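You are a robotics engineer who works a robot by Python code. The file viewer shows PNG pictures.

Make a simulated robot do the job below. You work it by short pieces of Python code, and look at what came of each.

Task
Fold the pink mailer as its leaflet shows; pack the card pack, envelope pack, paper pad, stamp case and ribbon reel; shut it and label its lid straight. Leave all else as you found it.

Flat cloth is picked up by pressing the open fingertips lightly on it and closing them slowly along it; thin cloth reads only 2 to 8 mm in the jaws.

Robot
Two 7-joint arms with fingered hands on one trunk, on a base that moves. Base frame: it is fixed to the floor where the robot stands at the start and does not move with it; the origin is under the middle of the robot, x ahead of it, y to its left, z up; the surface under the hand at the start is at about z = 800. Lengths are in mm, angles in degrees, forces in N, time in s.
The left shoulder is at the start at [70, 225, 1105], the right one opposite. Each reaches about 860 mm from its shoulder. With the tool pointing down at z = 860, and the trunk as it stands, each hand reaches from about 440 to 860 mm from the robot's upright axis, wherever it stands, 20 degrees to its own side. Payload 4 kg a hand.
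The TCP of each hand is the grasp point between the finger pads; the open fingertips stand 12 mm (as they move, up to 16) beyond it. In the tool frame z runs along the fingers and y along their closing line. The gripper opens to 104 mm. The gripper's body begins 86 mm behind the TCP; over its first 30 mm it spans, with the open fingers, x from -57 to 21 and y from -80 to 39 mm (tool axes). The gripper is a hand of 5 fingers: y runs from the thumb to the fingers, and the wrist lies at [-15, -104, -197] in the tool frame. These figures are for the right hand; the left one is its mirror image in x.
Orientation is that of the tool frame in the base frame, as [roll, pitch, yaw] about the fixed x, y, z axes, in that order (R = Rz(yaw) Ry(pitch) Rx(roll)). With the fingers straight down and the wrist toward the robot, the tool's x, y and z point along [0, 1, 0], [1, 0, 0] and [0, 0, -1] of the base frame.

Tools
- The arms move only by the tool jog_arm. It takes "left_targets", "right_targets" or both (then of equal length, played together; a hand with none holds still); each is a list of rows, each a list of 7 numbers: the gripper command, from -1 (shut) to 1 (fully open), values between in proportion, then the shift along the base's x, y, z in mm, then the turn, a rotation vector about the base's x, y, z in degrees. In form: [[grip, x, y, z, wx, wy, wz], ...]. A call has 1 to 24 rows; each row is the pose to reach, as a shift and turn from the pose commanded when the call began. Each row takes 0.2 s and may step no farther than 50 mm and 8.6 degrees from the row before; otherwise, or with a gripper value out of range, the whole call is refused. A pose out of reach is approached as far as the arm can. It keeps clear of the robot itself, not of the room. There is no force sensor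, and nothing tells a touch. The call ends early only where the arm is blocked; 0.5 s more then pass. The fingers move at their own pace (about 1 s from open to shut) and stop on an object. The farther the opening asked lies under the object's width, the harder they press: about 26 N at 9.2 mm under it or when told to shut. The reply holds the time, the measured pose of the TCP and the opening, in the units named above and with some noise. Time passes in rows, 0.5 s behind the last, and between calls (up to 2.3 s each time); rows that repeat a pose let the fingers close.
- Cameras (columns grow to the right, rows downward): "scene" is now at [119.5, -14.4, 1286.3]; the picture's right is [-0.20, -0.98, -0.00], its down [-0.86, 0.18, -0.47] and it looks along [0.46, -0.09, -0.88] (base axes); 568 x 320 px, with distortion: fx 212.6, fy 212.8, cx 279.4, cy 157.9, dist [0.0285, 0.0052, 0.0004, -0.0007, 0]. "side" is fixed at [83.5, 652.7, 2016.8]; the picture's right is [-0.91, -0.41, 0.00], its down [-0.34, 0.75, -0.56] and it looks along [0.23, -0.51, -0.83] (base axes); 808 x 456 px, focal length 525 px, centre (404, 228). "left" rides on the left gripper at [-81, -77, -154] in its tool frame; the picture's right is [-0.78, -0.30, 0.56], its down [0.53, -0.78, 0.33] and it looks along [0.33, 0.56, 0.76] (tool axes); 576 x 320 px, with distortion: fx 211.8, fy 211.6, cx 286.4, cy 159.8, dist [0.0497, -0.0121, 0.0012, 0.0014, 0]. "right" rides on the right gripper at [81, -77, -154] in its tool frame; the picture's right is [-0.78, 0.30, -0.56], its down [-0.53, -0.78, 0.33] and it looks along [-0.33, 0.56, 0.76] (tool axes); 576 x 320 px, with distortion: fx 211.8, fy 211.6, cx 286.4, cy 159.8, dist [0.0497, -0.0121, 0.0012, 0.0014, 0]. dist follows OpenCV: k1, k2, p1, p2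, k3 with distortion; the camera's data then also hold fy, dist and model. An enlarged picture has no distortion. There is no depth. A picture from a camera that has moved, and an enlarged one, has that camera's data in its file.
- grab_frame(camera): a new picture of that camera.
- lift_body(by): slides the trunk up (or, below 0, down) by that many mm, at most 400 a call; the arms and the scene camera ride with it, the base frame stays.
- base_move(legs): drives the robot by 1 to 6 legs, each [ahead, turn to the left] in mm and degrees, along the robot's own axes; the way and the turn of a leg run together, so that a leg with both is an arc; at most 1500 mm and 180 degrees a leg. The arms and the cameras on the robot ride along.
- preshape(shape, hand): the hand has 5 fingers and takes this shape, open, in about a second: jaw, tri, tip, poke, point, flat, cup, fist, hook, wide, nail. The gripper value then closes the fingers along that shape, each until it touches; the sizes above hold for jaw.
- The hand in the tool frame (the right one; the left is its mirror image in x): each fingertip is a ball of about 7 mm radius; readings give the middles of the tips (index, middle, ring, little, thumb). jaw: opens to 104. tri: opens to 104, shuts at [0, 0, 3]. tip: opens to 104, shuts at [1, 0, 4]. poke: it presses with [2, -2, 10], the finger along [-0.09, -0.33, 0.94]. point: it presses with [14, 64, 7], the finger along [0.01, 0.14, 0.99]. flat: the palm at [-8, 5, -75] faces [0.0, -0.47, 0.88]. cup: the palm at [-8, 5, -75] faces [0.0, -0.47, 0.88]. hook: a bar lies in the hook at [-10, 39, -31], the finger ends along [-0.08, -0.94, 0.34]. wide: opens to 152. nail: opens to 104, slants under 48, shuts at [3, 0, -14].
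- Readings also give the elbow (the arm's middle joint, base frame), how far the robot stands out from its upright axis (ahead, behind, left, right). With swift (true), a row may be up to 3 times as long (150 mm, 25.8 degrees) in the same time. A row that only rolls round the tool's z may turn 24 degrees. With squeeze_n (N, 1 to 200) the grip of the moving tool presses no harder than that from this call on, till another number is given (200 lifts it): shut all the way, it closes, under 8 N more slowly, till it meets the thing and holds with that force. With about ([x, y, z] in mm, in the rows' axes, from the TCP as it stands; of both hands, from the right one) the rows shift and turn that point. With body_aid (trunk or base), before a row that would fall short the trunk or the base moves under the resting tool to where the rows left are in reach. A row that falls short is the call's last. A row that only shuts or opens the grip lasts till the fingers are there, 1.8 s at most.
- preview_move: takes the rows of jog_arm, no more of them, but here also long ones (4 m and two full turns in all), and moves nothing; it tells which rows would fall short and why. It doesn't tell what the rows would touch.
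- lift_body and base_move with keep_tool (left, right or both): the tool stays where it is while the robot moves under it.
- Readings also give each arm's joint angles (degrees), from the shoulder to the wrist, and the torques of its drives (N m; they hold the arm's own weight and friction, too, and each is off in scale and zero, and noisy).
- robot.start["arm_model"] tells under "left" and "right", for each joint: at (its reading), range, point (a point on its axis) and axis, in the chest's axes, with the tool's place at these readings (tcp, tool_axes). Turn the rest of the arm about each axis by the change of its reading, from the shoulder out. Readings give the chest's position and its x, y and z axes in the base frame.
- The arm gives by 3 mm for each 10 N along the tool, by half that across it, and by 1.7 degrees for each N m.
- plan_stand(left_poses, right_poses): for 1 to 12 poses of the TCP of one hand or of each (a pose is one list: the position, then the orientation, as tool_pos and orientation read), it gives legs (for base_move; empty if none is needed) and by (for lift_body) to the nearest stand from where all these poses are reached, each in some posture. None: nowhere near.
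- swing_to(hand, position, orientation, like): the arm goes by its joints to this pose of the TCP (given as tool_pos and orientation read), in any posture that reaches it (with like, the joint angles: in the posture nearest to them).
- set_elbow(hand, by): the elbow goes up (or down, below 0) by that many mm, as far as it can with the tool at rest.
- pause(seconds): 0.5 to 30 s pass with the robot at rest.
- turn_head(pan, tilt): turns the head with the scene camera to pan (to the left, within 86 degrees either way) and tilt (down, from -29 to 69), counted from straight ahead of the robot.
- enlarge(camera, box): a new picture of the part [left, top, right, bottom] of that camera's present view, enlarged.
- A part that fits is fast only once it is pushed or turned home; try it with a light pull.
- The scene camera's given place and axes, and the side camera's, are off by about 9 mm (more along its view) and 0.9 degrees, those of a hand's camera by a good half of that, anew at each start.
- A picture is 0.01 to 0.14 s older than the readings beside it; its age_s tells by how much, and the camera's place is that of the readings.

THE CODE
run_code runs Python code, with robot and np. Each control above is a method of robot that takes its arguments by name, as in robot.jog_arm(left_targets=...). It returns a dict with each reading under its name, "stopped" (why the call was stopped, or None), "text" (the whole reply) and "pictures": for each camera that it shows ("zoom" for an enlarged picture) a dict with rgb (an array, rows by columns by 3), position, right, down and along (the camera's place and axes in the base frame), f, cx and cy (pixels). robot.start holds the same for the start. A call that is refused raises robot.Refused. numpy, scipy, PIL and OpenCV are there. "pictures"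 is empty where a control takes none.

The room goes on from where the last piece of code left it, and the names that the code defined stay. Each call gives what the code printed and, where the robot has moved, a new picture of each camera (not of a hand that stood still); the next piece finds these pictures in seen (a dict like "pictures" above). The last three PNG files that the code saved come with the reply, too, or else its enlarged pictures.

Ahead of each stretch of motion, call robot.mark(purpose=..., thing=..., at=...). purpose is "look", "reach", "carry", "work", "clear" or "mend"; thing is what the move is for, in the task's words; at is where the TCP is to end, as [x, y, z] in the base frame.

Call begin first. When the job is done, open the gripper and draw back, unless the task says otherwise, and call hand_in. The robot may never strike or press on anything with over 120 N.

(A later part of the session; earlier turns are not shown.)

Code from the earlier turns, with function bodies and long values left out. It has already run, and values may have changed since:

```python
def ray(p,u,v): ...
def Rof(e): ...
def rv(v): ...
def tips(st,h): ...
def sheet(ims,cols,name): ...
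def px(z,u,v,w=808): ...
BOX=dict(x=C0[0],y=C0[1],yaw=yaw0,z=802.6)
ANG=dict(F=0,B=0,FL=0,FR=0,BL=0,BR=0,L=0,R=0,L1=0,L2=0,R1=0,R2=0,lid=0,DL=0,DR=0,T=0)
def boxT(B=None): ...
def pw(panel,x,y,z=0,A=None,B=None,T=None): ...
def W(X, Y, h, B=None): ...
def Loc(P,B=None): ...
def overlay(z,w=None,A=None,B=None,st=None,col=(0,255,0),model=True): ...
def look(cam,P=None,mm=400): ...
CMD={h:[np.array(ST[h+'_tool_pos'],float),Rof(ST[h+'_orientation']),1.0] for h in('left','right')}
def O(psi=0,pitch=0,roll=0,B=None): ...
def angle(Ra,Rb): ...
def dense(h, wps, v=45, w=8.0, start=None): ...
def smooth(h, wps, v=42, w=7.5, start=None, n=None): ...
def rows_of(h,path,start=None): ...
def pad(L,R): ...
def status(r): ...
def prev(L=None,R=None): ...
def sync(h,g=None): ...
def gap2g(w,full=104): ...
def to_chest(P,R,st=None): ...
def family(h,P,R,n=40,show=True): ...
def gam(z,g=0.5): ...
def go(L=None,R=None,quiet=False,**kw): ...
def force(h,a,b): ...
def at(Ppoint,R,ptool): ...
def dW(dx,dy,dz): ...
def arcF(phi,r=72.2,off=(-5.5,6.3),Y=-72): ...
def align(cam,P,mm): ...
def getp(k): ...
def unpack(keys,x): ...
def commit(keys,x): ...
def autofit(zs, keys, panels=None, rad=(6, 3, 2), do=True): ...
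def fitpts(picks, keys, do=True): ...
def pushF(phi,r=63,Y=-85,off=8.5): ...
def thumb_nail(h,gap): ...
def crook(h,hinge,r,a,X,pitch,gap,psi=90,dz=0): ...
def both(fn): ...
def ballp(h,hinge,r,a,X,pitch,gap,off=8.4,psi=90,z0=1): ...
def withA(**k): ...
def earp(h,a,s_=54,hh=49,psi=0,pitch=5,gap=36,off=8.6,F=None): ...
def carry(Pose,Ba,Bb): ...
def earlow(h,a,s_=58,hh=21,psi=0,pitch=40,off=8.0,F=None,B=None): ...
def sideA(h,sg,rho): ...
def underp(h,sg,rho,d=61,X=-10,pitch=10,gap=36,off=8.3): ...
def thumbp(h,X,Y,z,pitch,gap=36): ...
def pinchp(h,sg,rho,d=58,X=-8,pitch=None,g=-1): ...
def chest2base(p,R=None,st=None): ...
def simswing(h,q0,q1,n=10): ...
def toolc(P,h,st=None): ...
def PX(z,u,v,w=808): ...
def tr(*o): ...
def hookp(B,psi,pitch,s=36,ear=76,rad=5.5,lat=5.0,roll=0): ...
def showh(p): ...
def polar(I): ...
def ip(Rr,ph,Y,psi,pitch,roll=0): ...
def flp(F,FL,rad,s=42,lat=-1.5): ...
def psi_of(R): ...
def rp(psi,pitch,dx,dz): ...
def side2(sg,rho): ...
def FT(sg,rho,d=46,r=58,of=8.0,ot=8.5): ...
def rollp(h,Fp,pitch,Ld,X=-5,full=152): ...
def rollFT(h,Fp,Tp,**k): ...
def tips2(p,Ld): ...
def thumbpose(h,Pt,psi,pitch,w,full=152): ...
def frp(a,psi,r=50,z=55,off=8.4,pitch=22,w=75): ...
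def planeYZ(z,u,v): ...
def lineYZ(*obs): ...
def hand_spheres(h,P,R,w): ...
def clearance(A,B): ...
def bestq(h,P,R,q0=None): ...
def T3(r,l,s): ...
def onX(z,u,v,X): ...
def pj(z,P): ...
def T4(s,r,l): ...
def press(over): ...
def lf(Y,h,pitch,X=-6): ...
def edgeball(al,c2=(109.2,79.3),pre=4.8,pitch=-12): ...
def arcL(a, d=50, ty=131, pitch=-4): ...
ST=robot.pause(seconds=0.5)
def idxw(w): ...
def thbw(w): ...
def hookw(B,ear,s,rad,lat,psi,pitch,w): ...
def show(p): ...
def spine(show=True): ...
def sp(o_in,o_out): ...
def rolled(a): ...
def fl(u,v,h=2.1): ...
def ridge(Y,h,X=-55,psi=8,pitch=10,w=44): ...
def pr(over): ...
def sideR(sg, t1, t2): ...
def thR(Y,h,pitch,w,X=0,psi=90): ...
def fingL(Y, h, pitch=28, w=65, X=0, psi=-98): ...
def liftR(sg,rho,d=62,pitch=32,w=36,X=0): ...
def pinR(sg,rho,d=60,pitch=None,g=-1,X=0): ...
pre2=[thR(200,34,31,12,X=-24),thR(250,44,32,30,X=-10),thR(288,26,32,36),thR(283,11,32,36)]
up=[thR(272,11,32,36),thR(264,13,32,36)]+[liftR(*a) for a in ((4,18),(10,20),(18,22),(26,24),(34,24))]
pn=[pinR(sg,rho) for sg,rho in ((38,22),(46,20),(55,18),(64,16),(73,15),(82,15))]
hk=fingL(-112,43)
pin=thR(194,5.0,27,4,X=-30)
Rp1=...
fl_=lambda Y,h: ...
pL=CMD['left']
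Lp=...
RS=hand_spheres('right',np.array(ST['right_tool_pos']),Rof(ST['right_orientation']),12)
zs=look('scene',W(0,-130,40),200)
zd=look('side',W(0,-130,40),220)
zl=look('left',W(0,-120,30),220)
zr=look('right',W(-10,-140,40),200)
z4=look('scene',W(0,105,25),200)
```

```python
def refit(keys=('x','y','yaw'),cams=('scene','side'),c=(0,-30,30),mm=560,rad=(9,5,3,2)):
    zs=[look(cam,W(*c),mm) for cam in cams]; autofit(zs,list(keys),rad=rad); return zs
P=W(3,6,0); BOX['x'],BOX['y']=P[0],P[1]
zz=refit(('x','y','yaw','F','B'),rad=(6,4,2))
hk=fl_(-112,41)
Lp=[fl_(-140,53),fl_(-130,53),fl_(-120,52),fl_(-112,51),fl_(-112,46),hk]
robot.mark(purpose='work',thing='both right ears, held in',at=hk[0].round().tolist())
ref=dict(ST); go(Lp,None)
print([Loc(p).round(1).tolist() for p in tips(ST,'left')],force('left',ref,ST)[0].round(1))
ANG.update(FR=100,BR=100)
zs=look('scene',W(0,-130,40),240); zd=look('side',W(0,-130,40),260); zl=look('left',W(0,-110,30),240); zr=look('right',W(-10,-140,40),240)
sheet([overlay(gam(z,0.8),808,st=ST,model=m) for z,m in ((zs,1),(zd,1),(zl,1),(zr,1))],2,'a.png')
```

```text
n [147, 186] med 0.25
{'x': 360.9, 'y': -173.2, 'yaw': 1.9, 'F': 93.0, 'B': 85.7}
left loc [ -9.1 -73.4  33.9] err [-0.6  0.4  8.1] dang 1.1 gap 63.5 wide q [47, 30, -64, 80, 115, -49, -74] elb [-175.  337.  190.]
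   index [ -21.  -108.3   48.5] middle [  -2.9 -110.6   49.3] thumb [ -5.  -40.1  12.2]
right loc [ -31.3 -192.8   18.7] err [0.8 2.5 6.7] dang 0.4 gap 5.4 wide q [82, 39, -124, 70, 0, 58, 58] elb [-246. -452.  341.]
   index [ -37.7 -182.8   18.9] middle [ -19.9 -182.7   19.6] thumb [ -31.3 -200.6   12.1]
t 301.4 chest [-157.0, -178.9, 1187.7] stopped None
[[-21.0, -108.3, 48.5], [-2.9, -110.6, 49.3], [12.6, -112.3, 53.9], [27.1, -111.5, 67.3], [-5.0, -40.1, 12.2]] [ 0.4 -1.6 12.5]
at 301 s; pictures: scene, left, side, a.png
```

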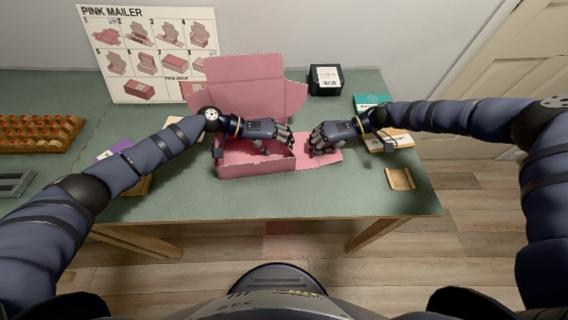

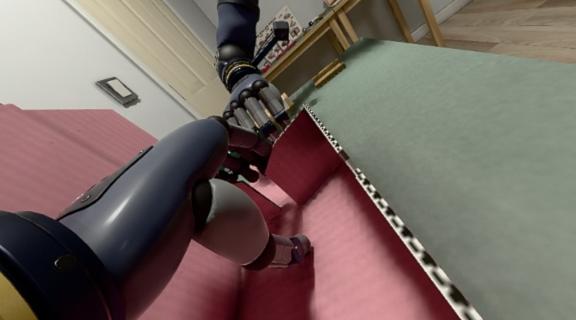

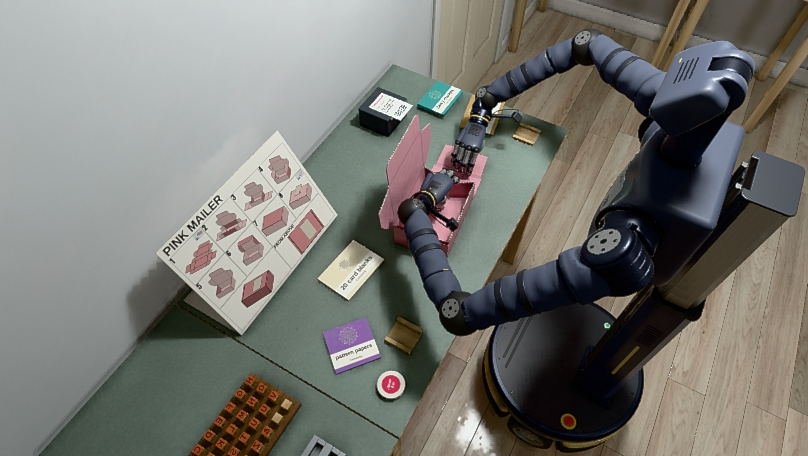

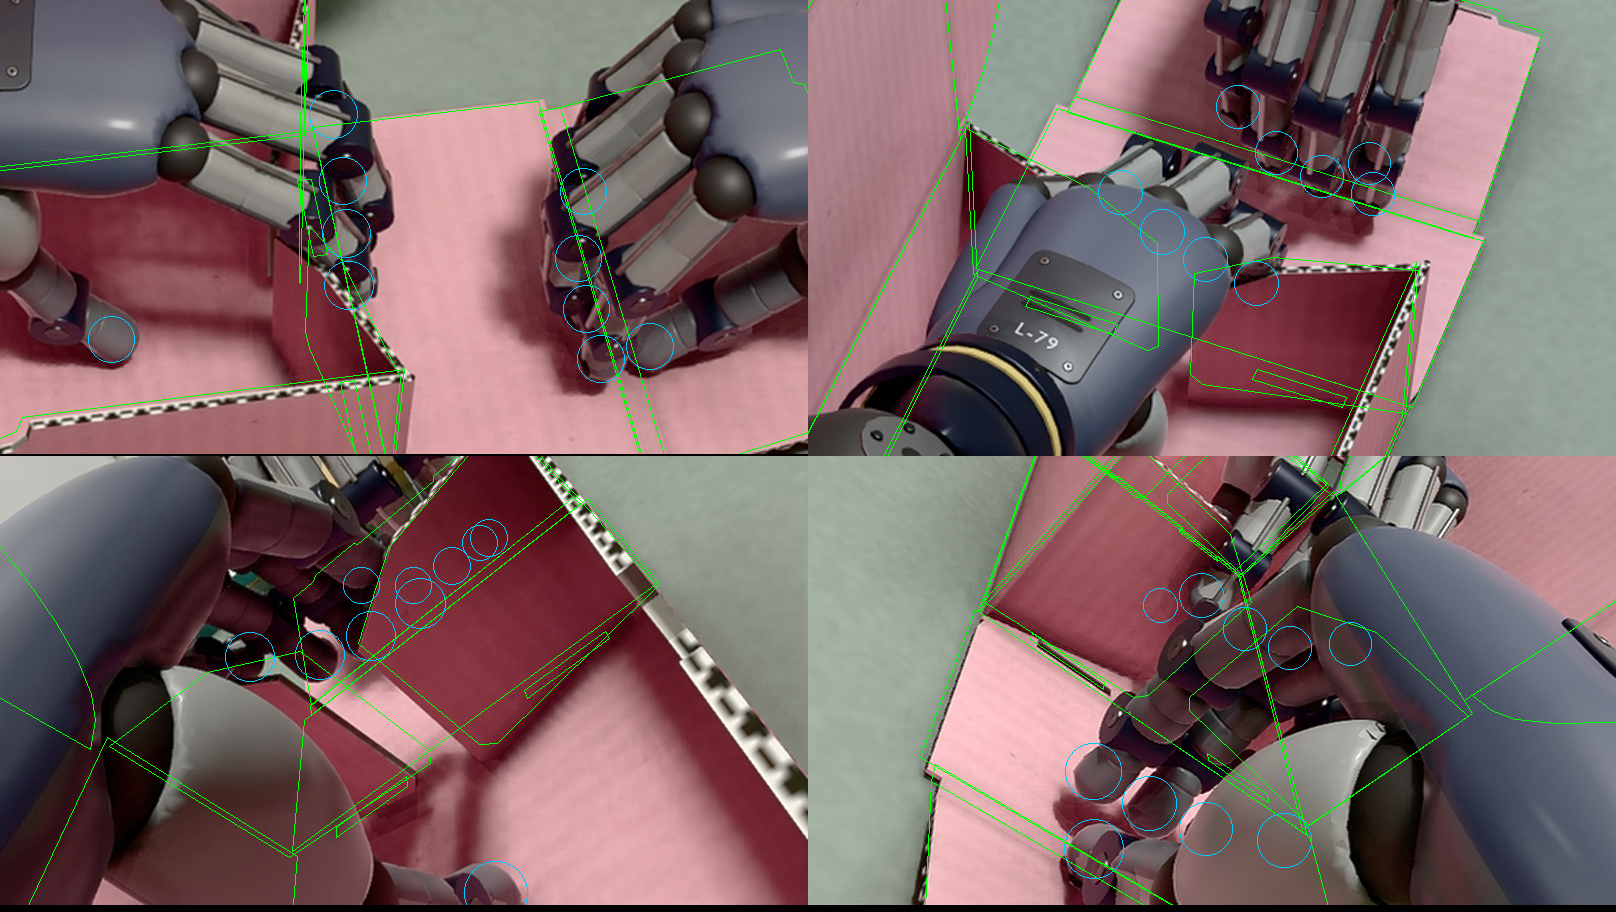

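```python
pre2=smooth('right',[thR(202,30,29,8,X=-27),thR(250,46,32,30,X=-12),thR(286,34,32,36),thR(286,12,32,36)],v=36)
robot.mark(purpose='reach',thing='right flap of the mailer',at=pre2[-1][0].round().tolist())
go(None,pre2)
print([Loc(p).round(1).tolist() for p in tips(ST,'right')])
zs=look('scene',W(0,-250,15),200); zd=look('side',W(0,-250,15),220); zr=look('right',W(-30,-262,15),140)
sheet([overlay(gam(z,0.8),808,st=ST,model=True) for z in (zs,zd,zr)],2,'a.png')
```

```text
left loc [ -5.5 -72.4  33.5] err [3.1 1.5 7.7] dang 0.7 gap 66.2 wide q [48, 30, -64, 80, 114, -49, -73] elb [-172.  337.  196.]
   index [ -16.8 -108.3   48.8] middle [   0.9 -109.8   48.2] thumb [ -1.2 -40.1  11.2]
right loc [   1.4 -263.6   28. ] err [1.4 2.  0.3] dang 0.3 gap 33.6 wide q [76, 36, -120, 48, 2, 78, 57] elb [-238. -439.  312.]
   index [  -4.7 -240.4   38.1] middle [  12.2 -239.7   37.6] thumb [   1.5 -284.7   11.4]
t 302.7 chest [-155.4, -181.0, 1187.2] stopped None
[[-4.7, -240.4, 38.1], [12.2, -239.7, 37.6], [29.7, -241.3, 42.2], [44.0, -246.0, 53.1], [1.5, -284.7, 11.4]]
at 303 s; pictures: scene, right, side, a.png
```

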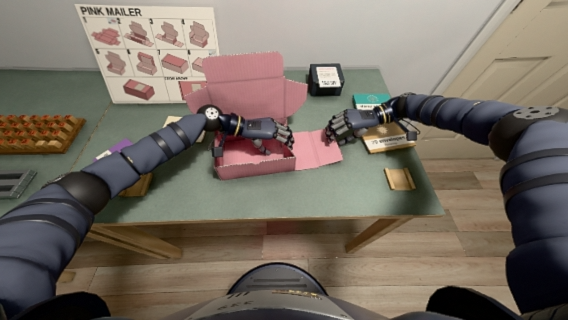

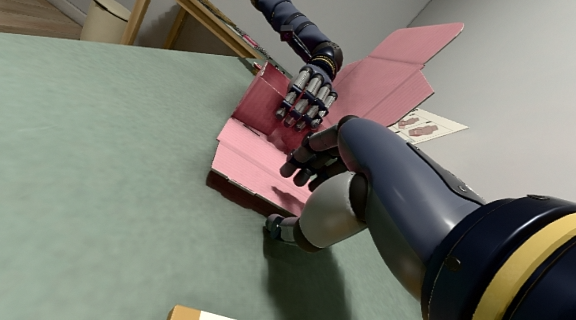

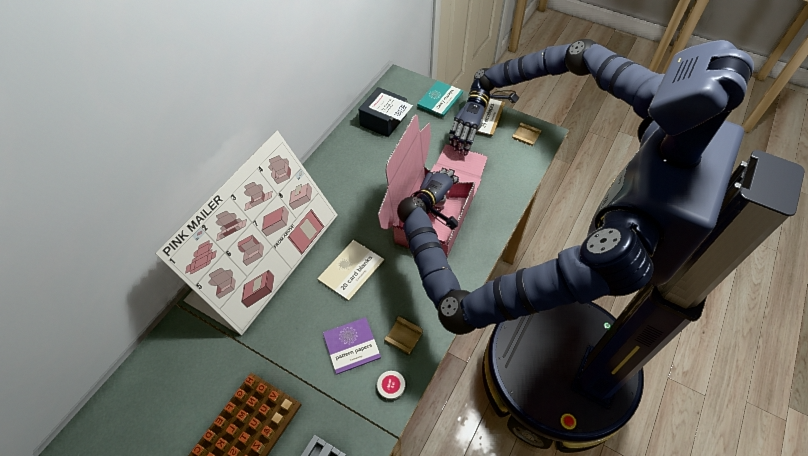

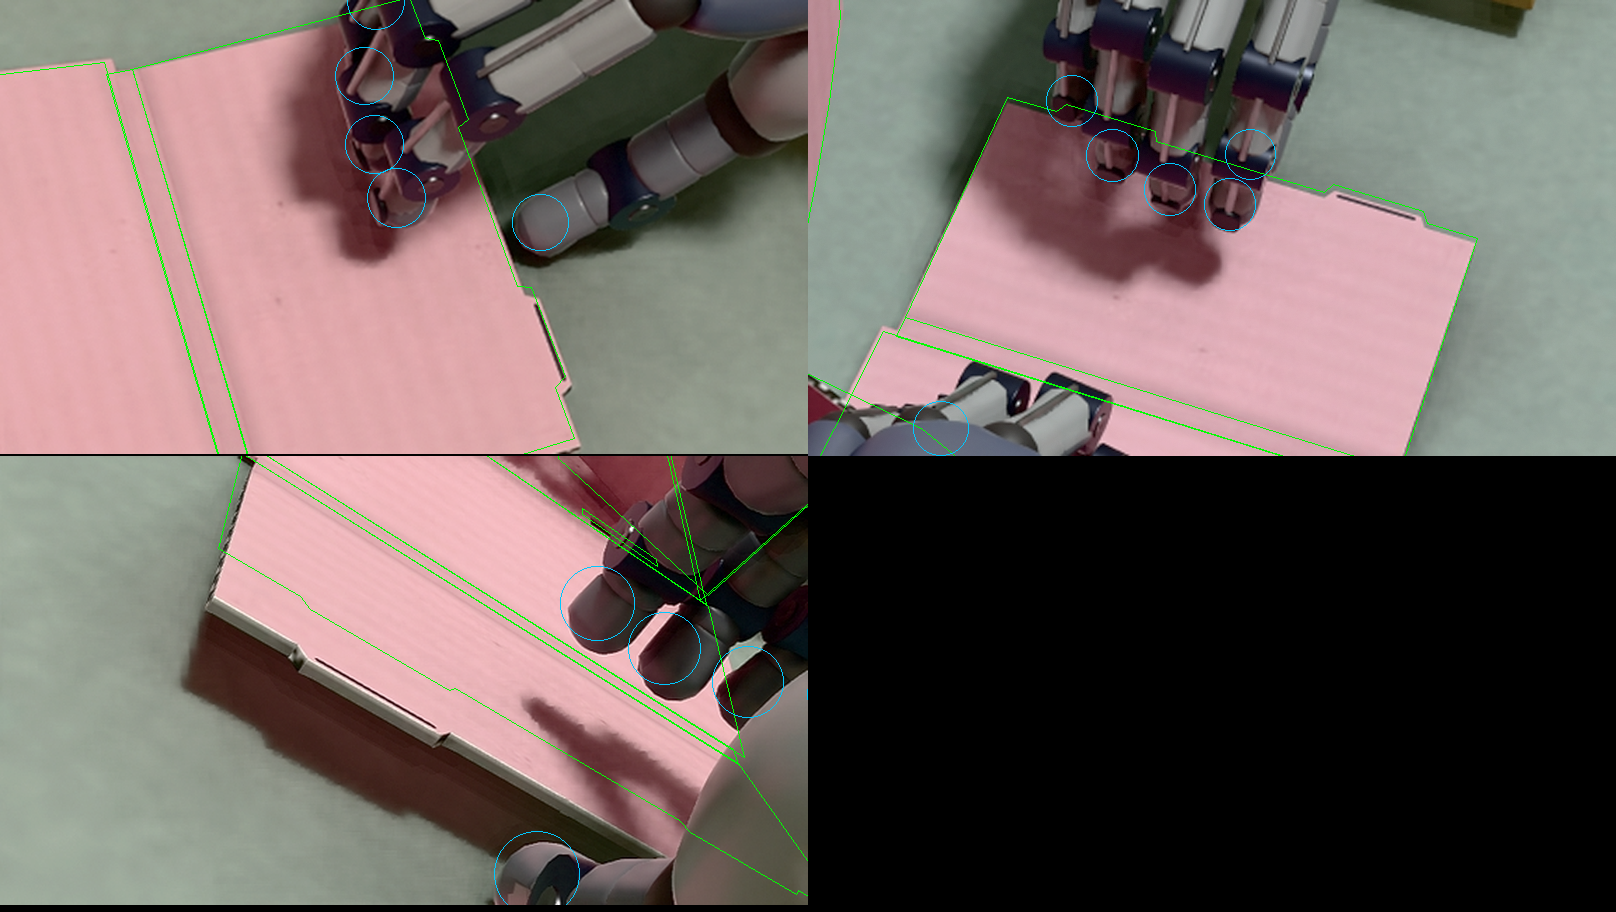

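```python
P,e=tr((zr,211,143),(zd,669,243),(zs,580,447)); print(Loc(P).round(1),np.round(e,1))
for nm,(u,v) in dict(top=(213,141),bot=(207,153),tabtop=(303,205),shadow=(183,229)).items():
    o,d=ray(zr,*px(zr,u,v)[1:]); o=Loc(o); d=d@rv([0,0,BOX['yaw']]); 
    for Yq in (-269.5,-271.5):
        t=(Yq-o[1])/d[1]; print(nm,(o+t*d).round(1),end=' ')
    print()
z5=look('right',W(0,-278,10),60); z6=look('scene',W(0,-278,10),80)
sheet([overlay(gam(z,0.6),808,st=ST,model=False) for z in (z5,z6)],2,'a.png'); print(Loc(zr['position']))
```

```text
[ -66.6 -271.7   17.2] [1.5 1.2 0.5]
top [ -64.9 -269.5   16.5] top [ -65.  -271.5   17.8] 
bot [ -64.6 -269.5   14. ] bot [ -64.7 -271.5   15.4] 
tabtop [ -47.7 -269.5   14.4] tabtop [ -48.1 -271.5   15.8] 
shadow [ -60.6 -269.5   -1.1] shadow [ -60.8 -271.5    0.5] 
[ -77.66 -419.46  119.72]
at 303 s; pictures: a.png
```

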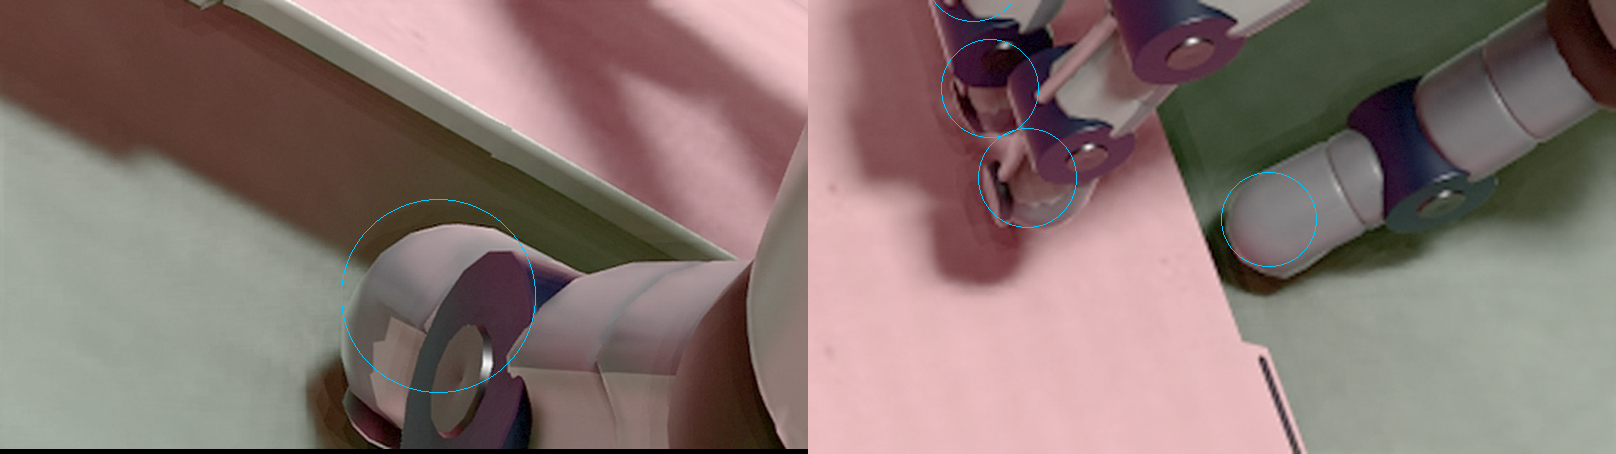

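```python
up1=[thR(281,8.5,32,36),thR(275,8.3,32,36),thR(270,8.6,32,36),thR(265,10,32,36),thR(261,13,32,36),liftR(3,16,d=61),liftR(8,18,d=61)]
for p in up1: print(Loc(p[0]+p[1]@thbw(36)).round(1),end=' ')
robot.mark(purpose='work',thing='right side wall of the mailer, raised',at=up1[-1][0].round().tolist())
ref=dict(ST); go(None,up1)
print(force('right',ref,ST)[0].round(1),force('left',ref,ST)[0].round(1))
ANG.update(R=8,R1=8,R2=10)
zs=look('scene',W(0,-200,25),300); zd=look('side',W(0,-200,25),320); zr=look('right',W(-30,-250,40),180)
sheet([overlay(gam(z,0.8),808,st=ST,model=True) for z in (zs,zd,zr)],2,'a.png')
```

```text
[  -0.3 -281.     8.1] [  -0.3 -275.     7.9] [  -0.3 -270.     8.2] [  -0.3 -265.     9.6] [  -0.3 -261.    12.6] [  -0.3 -258.9   16.9] [  -0.3 -256.3   31.5] left loc [ -7.9 -74.1  33. ] err [ 0.6 -0.2  7.2] dang 0.7 gap 67.0 wide q [48, 30, -64, 81, 114, -49, -72] elb [-170.  338.  195.]
   index [ -19.1 -110.    48.3] middle [  -1.4 -111.5   47.6] thumb [ -3.1 -40.   11.9]
right loc [  -0.2 -235.7   47.5] err [-0.2  0.2 -0.1] dang 0.1 gap 36.3 wide q [82, 38, -123, 58, 3, 72, 58] elb [-239. -451.  332.]
   index [  -6.2 -212.5   57.5] middle [  10.7 -211.9   57.1] thumb [   0.1 -256.6   31.3]
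t 305.6 chest [-157.0, -180.1, 1184.5] stopped None
[-0.4 -2.4  0. ] [-1.  -3.7  0.1]
at 306 s; pictures: scene, right, left, side, a.png
```

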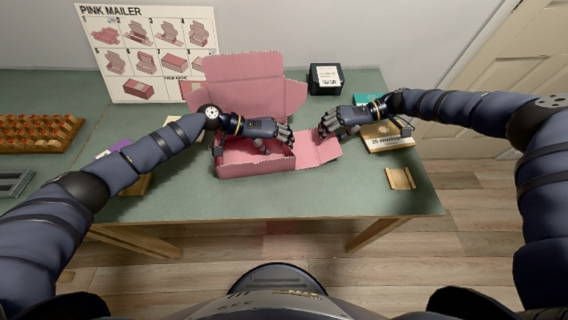

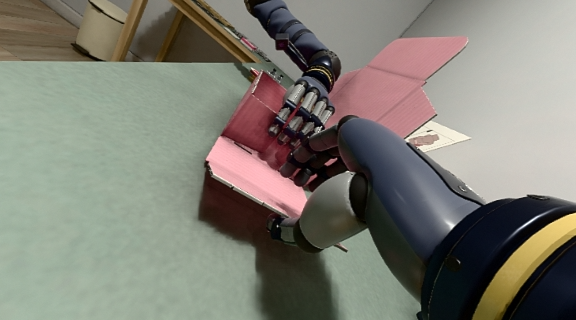

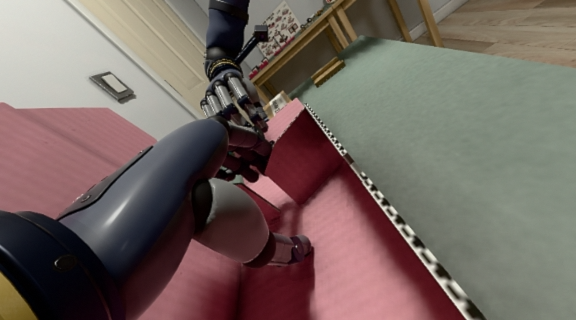

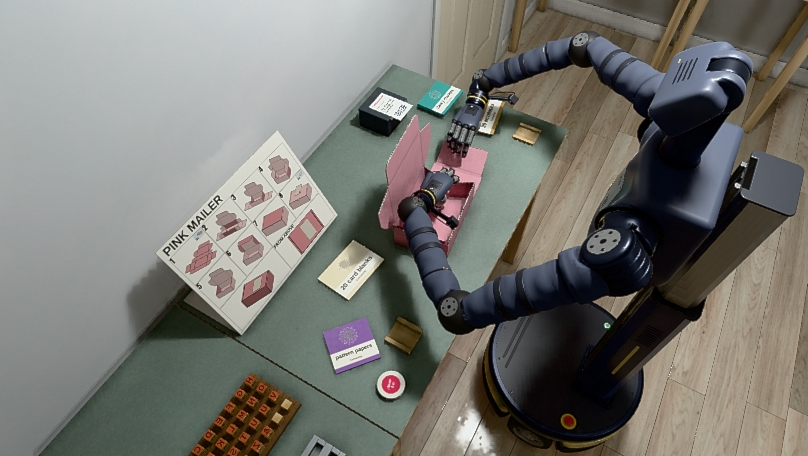

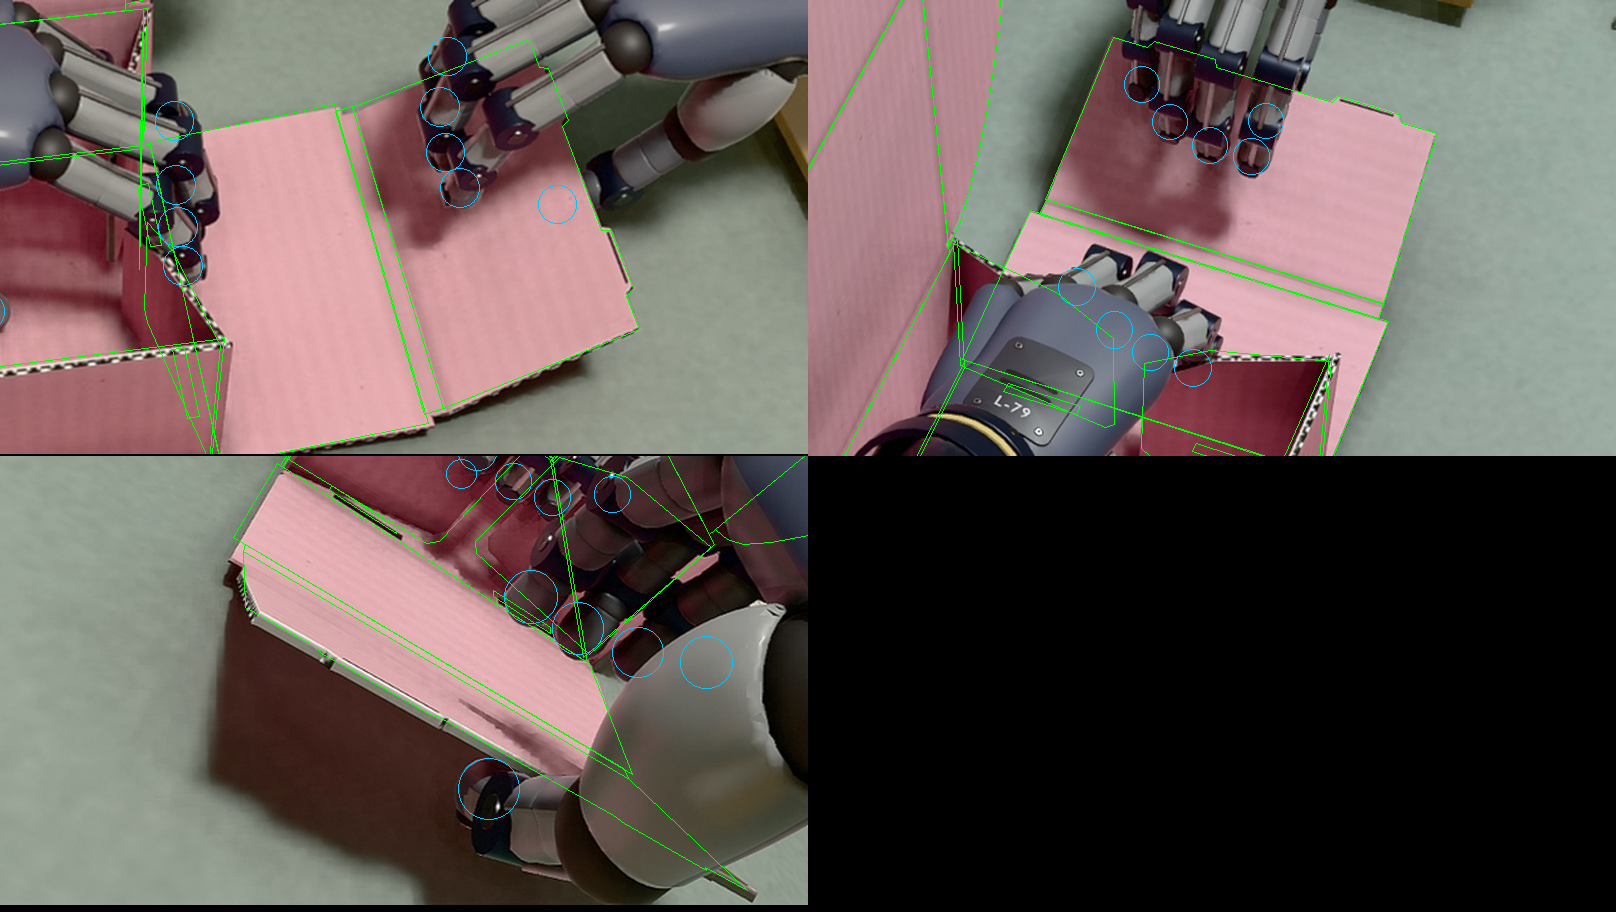

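```python
def pinR2(sg,rho,d=61,pitch=None,g=-1): return pinR(sg,rho,d=d,pitch=pitch,g=g)
up2=[liftR(15,20,d=61),liftR(22,22,d=61),liftR(29,24,d=61),liftR(35,25,d=61,pitch=31),liftR(38,25,d=61,pitch=28,w=24),liftR(40,25,d=61,pitch=26,w=12),liftR(41,25,d=61,pitch=25,w=3),pinR2(42,25),pinR2(42,25)]
up3=[pinR2(sg,rho) for sg,rho in ((48,26),(55,27),(62,27),(69,28),(76,28),(82,28),(82,28))]
LS=hand_spheres('left',np.array(ST['left_tool_pos']),Rof(ST['left_orientation']),65)
print([clearance(LS,hand_spheres('right',b[0],b[1],max((b[2]+1)*76,0)))[0] for b in up2+up3])
r=prev(None,up2+up3)
robot.mark(purpose='work',thing='right side wall of the mailer, raised',at=up3[-1][0].round().tolist())
if not any('short' in k for k in r): go(None,up2+up3,squeeze_n=8)
print(force('left',ref,ST)[0].round(1))
ANG.update(R=82,R1=13,R2=15)
zs=look('scene',W(0,-110,60),330); zd=look('side',W(0,-110,60),360); zr=look('right',W(-30,-125,80),240); zl=look('left',W(-20,-110,60),240)
sheet([overlay(gam(z,0.8),808,st=ST,model=True) for z in (zs,zd,zr,zl)],2,'a.png')
```

```text
[np.float64(82.3), np.float64(80.5), np.float64(76.4), np.float64(70.6), np.float64(73.6), np.float64(78.9), np.float64(83.6), np.float64(83.4), np.float64(83.4), np.float64(73.6), np.float64(61.8), np.float64(50.8), np.float64(39.7), np.float64(29.4), np.float64(17.3), np.float64(17.3)]
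every row is in reach
right fingertips at the last pose, as now bent (base frame): [[358.0, -255.0, 931.0], [375.0, -255.0, 931.0], [392.0, -252.0, 935.0], [406.0, -245.0, 945.0], [365.0, -303.0, 950.0]]
left loc [ -6.7 -72.4  28.6] err [1.9 1.4 2.8] dang 0.5 gap 50.2 wide q [47, 30, -64, 80, 114, -49, -74] elb [-172.  337.  192.]
   index [ -17.1 -101.7   40.5] middle [   0.1 -104.5   39.3] thumb [ -2.8 -45.9  11.5]
right loc [   0.1 -102.7  143.4] err [0.1 1.4 0.2] dang 0.5 gap 10.5 wide q [114, 13, -130, 84, -45, 49, 129] elb [-186. -322.  505.]
   index [ -5.5 -96.9 137.8] middle [ 11.  -93.5 137.3] thumb [  -0.8 -109.3  144.5]
t 309.3 chest [-155.6, -180.3, 1188.7] stopped None
[ 0.  -1.8 -5.6]
at 309 s; pictures: scene, right, left, side, a.png
```

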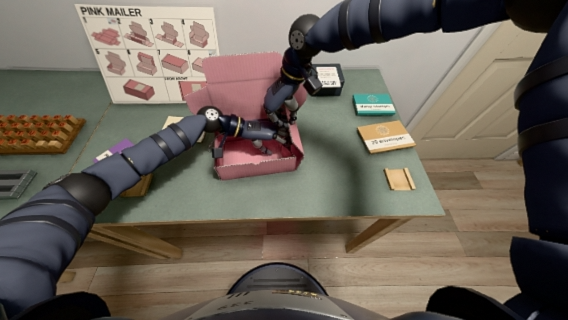

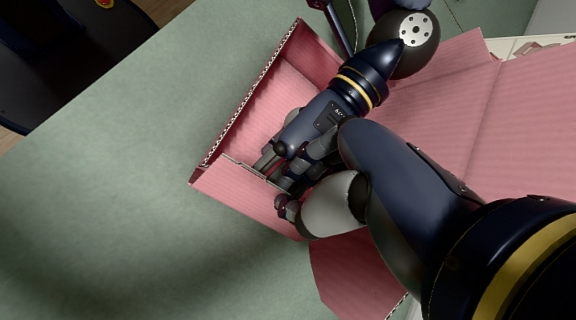

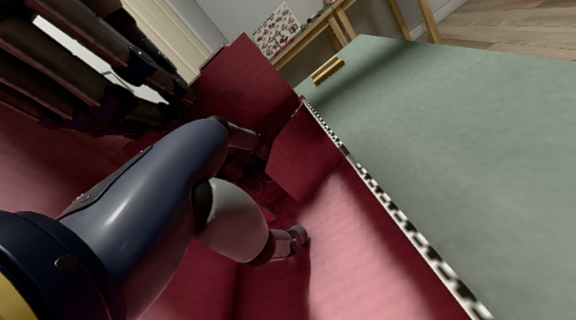

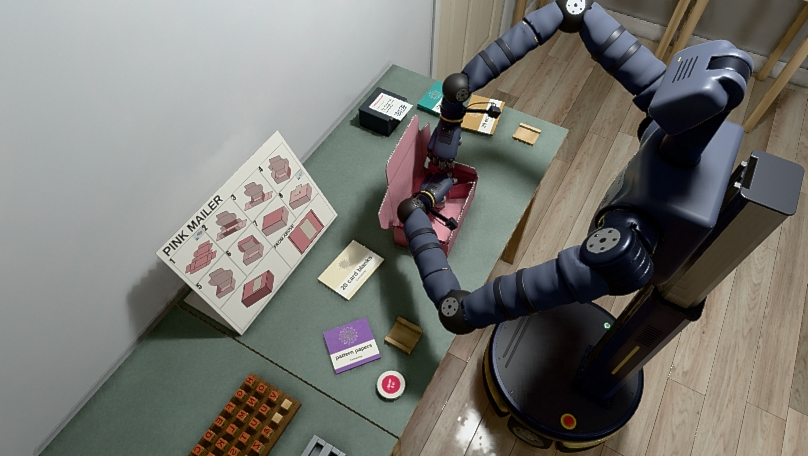

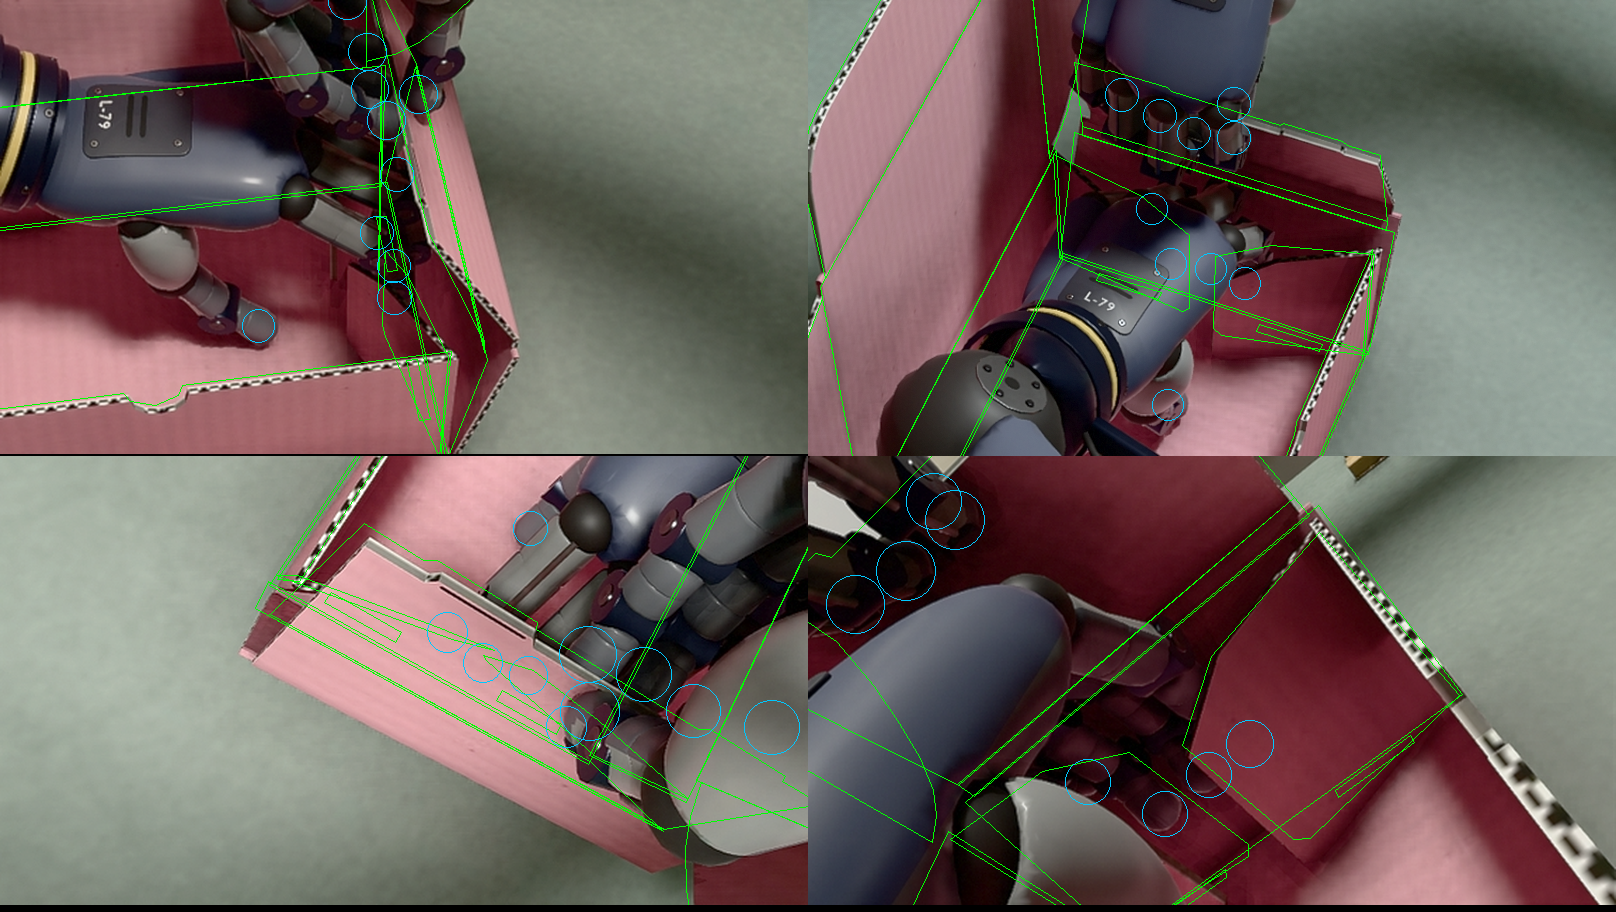

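```python
dn=[pinR2(sg,rho) for sg,rho in ((74,28),(65,27),(56,26),(48,25),(43,24))]
def floorL(h,Y=42): return [W(-14,Y,h),O(-95,0),gap2g(44,152)]
pL=CMD['left']
Lp=[fl_(-116,52),fl_(-124,64),fl_(-127,82)]
Lp+=smooth('left',[fl_(-112,104),[W(-12,-10,92),O(-96,12),gap2g(50,152)],floorL(50),floorL(20)],v=36,start=Lp[-1])+[floorL(12),floorL(6)]
RS=hand_spheres('right',dn[-1][0],dn[-1][1],2)
print([clearance(hand_spheres('left',a[0],a[1],65),RS)[0] for a in Lp])
for p in Lp:
    w=(p[2]+1)*76; S=hand_spheres('left',p[0],p[1],w); print(Loc(S[0,:3]).round(),Loc(S[32,:3]).round(),end=' | ')
r=prev(Lp,None)
robot.mark(purpose='work',thing='right side wall, eased to its rest angle',at=dn[-1][0].round().tolist())
go(None,dn)
robot.mark(purpose='reach',thing='floor of the mailer, to pin it',at=floorL(12)[0].round().tolist())
ref=dict(ST)
if not any('short' in k for k in r): go(Lp,None,squeeze_n=200)
ANG.update(R=42,R1=12,R2=14,FR=86,BR=86)
zz=refit(('x','y','yaw','F','B','R','R2'),rad=(9,6,4,2))
zl=look('left',W(-20,-110,40),260); zr=look('right',W(-30,-150,50),260)
sheet([overlay(gam(z,0.8),808,st=ST) for z in zz+[zl,zr]],2,'a.png')
```

```text
[np.float64(77.4), np.float64(65.9), np.float64(56.3), np.float64(68.9), np.float64(94.7), np.float64(123.0), np.float64(152.1), np.float64(171.7), np.float64(176.7), np.float64(178.8), np.float64(180.5)]
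[ -20. -114.   52.] [ -4. -44.  16.] | [ -20. -122.   64.] [ -4. -52.  28.] | [ -20. -125.   82.] [ -4. -55.  46.] | [ -20. -105.  103.] [ -4. -36.  69.] | [-20. -76. 100.] [-6. -9. 76.] | [-21. -45.  95.] [-9. 18. 82.] | [-22. -11.  80.] [-10.  49.  74.] | [-23.  13.  49.] [-11.  71.  49.] | [-23.  13.  16.] [-11.  71.  17.] | [-23.  13.   8.] [-11.  71.   9.] | [-23.  13.   2.] [-11.  71.   3.] | every row is in reach
left fingertips at the last pose, as now bent (base frame): [[338.0, -163.0, 802.0], [355.0, -164.0, 802.0], [371.0, -160.0, 805.0], [386.0, -177.0, 819.0], [347.0, -100.0, 803.0]]
Traceback (most recent call last):
  File "code175", line 12, in <module>
    go(None,dn)
    ~~^^^^^^^^^
  File "code24", line 5, in go
    ok=_go(L,R,quiet,**kw); LOG.append({k:v for k,v in ST.items() if k not in('pictures','text')}); return ok
  File "code17", line 49, in go
    r=robot.jog_arm(**a,**kw); ST=r
Refused: row 2 steps farther than a row can; nothing moved
at 309 s; pictures: scene, side
```

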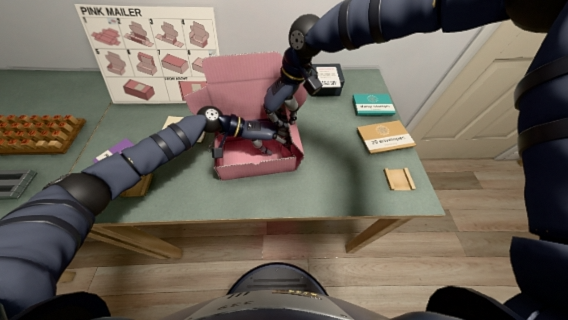

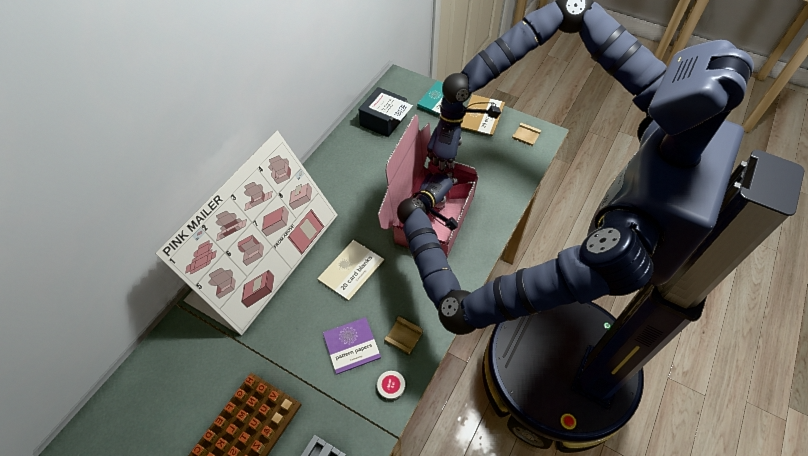

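```python
dn=[pinR2(sg,rho) for sg,rho in ((75,28),(68,27.5),(61,27),(54,26),(48,25),(43,24))]
robot.mark(purpose='work',thing='right side wall, eased to its rest angle',at=dn[-1][0].round().tolist())
go(None,dn,quiet=True)
robot.mark(purpose='reach',thing='floor of the mailer, to pin it',at=floorL(12)[0].round().tolist())
ref=dict(ST)
go(Lp,None,squeeze_n=200)
ANG.update(R=42,R1=12,R2=14,FR=86,BR=86)
zz=refit(('x','y','yaw','F','B','R','R2'),rad=(9,6,4,2))
zl=look('left',W(-20,-110,40),260); zr=look('right',W(-30,-150,50),260)
sheet([overlay(gam(z,0.8),808,st=ST) for z in zz+[zl,zr]],2,'a.png')
```

```text
left loc [-11.5  39.5  14.7] err [ 2.5 -2.5  8.7] dang 0.4 gap 45.4 wide q [59, 42, -77, 93, 93, -54, -47] elb [-164.  393.  256.]
   index [-19.6  12.3  10.7] middle [-3.   9.4 10.4] thumb [-9.2 70.4 11.8]
right loc [   0.4 -200.9  116.9] err [ 0.4 -0.3 -0.5] dang 0.4 gap 4.1 wide q [86, 44, -107, 75, -22, 60, 82] elb [-261. -469.  363.]
   index [  -5.  -193.7  117.4] middle [  11.1 -191.2  116.3] thumb [   0.3 -206.8  112.2]
t 313.7 chest [-155.9, -180.4, 1188.4] stopped None
n [126, 164] med 0.22
{'x': 363.9, 'y': -163.4, 'yaw': 1.2, 'F': 93.0, 'B': 85.6, 'R': 38.3, 'R2': 15.5}
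at 314 s; pictures: scene, right, left, side, a.png
```

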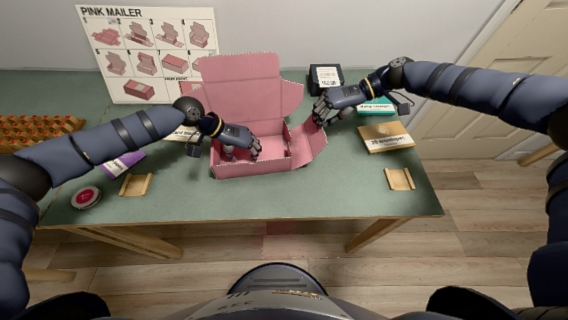

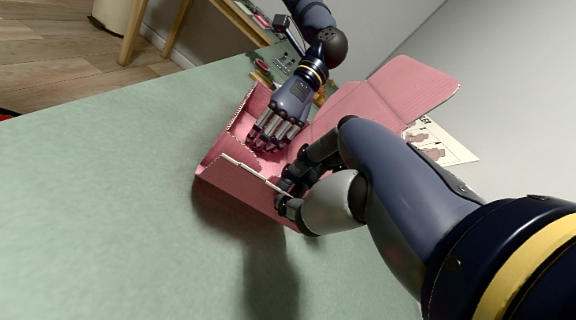

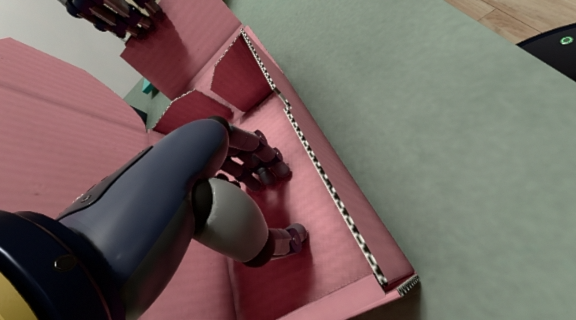

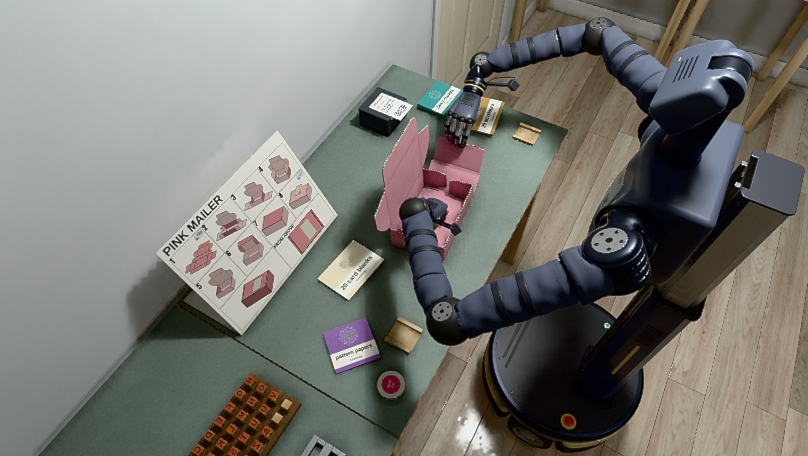

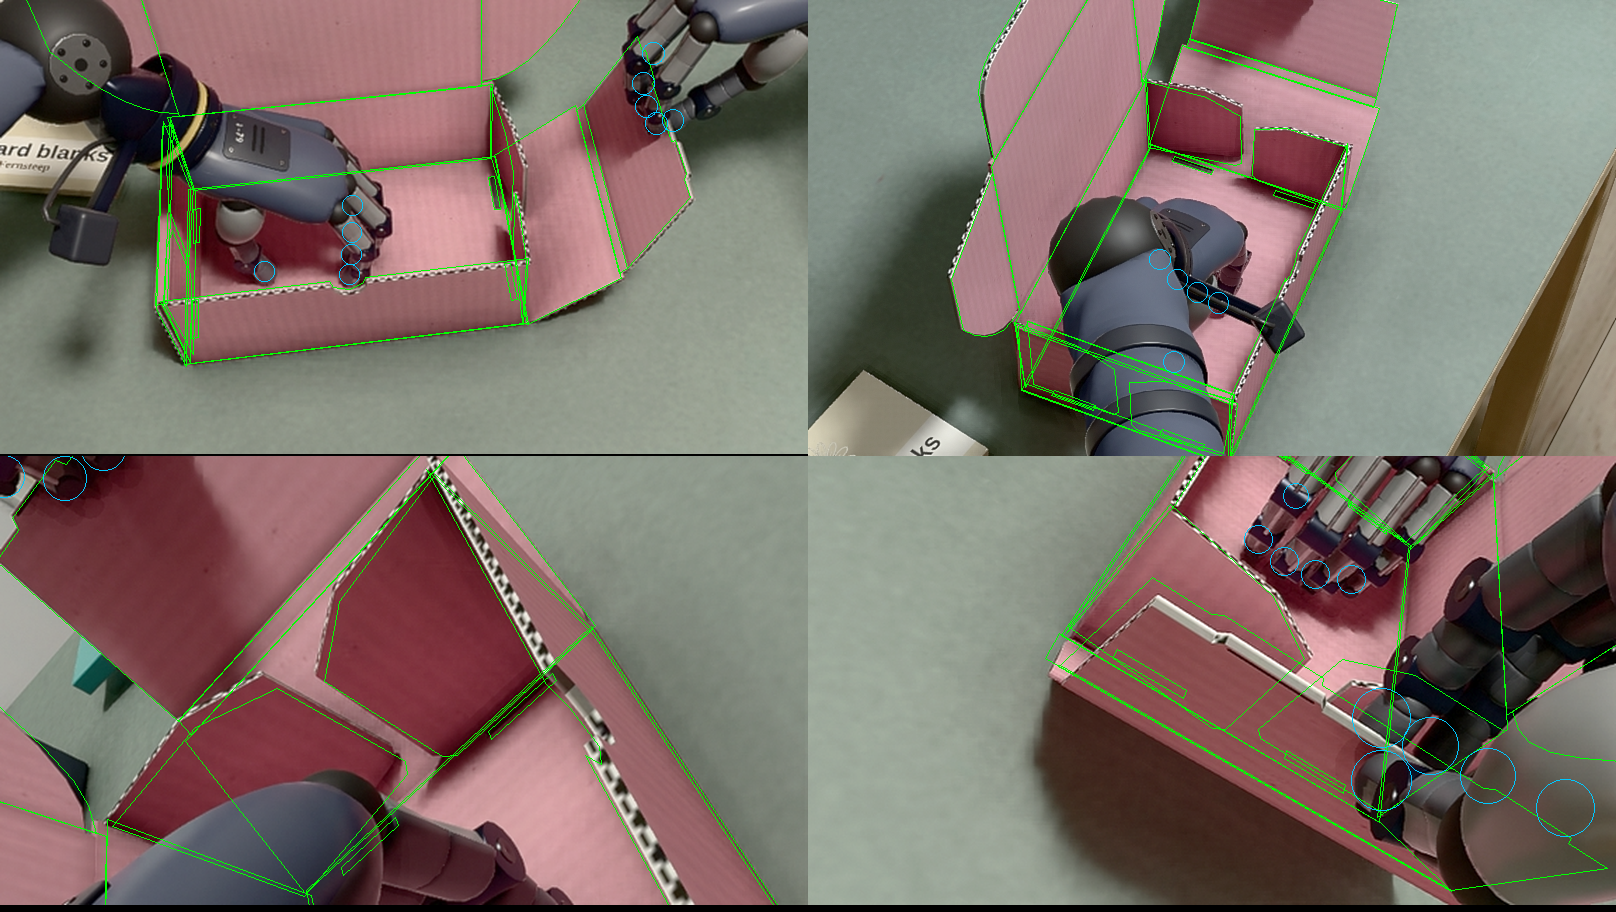

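```python
def FTR(sg,rho,d=46,r=57,of=8.6,ot=9.2,f1=0.42):
    C0,C1,C2,d0,n0,d2,n2=sideR(sg,rho*f1,rho*(1-f1)); return C2+d*d2+of*n2, C0+r*d0+ot*n0
def rollR(F,pitch,Ld,X=-8):
    R=O(90,pitch); return [at(W(X,-F[0],F[1]),R,np.array([0,Ld/2-0.3,4.0])),R,gap2g(max(Ld-15,0),152)]
def rollRFT(F,T):
    v=F-T; return rollR(F,np.degrees(np.arctan2(v[1],-v[0])),np.linalg.norm(v))
for a in [(38,24),(55,38),(72,56),(84,72),(89,85),(90,100),(90,120)]:
    F,T=FTR(*a); v=F-T; print(a,F.round(1),T.round(1),np.linalg.norm(v).round(1),np.degrees(np.arctan2(v[1],-v[0])).round(1))
p0=CMD['right']; pit=43; Ld=70
F0,_=FTR(37,22)
rel=[[p0[0]+dW(0,-1,1),p0[1],gap2g(18,152)],[p0[0]+dW(0,-8,14),p0[1],gap2g(30,152)]]
app=smooth('right',[[W(-2,-232,150),O(90,28),gap2g(42,152)],rollR(np.array([250,128]),36,Ld),rollR(F0+[26,6],pit,Ld),rollR(F0+[8,0],pit,Ld)],v=32,start=rel[-1])
st1=[rollR(FTR(*a)[0],pit,Ld) for a in [(37,22),(44,28),(51,34),(58,41),(65,48),(72,56),(78,64),(84,73)]]
for p in rel+app+st1:
    w=(p[2]+1)*76; print(Loc(p[0]+p[1]@idxw(w)).round()[1:],Loc(p[0]+p[1]@thbw(w)).round()[1:],round(w),end=' | ')
r=prev(None,rel+app+st1)
```

```text
(38, 24) [209.4  89.1] [166.8  28.8] 73.8 125.3
(55, 38) [167.9 115.7] [156.4  42.4] 74.2 98.9
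(72, 56) [117.3 121.1] [142.6  52.4] 73.3 69.8
(84, 72) [ 82.7 108.8] [131.3  56.7] 71.3 47.0
(89, 85) [68.7 95.4] [126.4  57.8] 68.9 33.1
(90, 100) [64.7 82. ] [125.4  58. ] 65.2 21.6
(90, 120) [66.7 65.2] [125.4  58. ] 59.2 7.0
[-195.  121.] [-226.  109.] 18 | [-197.  136.] [-238.  120.] 30 | [-210.  159.] [-261.  133.] 43 | [-237.  147.] [-291.  113.] 49 | [-250.  126.] [-307.   86.] 55 | [-243.   98.] [-296.   53.] 55 | [-221.   86.] [-272.   40.] 55 | [-213.   86.] [-264.   40.] 55 | [-197.  100.] [-249.   53.] 55 | [-179.  111.] [-231.   64.] 55 | [-160.  118.] [-211.   72.] 55 | [-139.  122.] [-191.   75.] 55 | [-118.  121.] [-169.   74.] 55 | [-99. 116.] [-151.   70.] 55 | [-83. 108.] [-134.   61.] 55 | every row is in reach
right fingertips at the last pose, as now bent (base frame): [[352.0, -267.0, 890.0], [369.0, -265.0, 890.0], [386.0, -267.0, 893.0], [400.0, -277.0, 900.0], [358.0, -278.0, 882.0]]
at 314 s; pictures: scene, side
```

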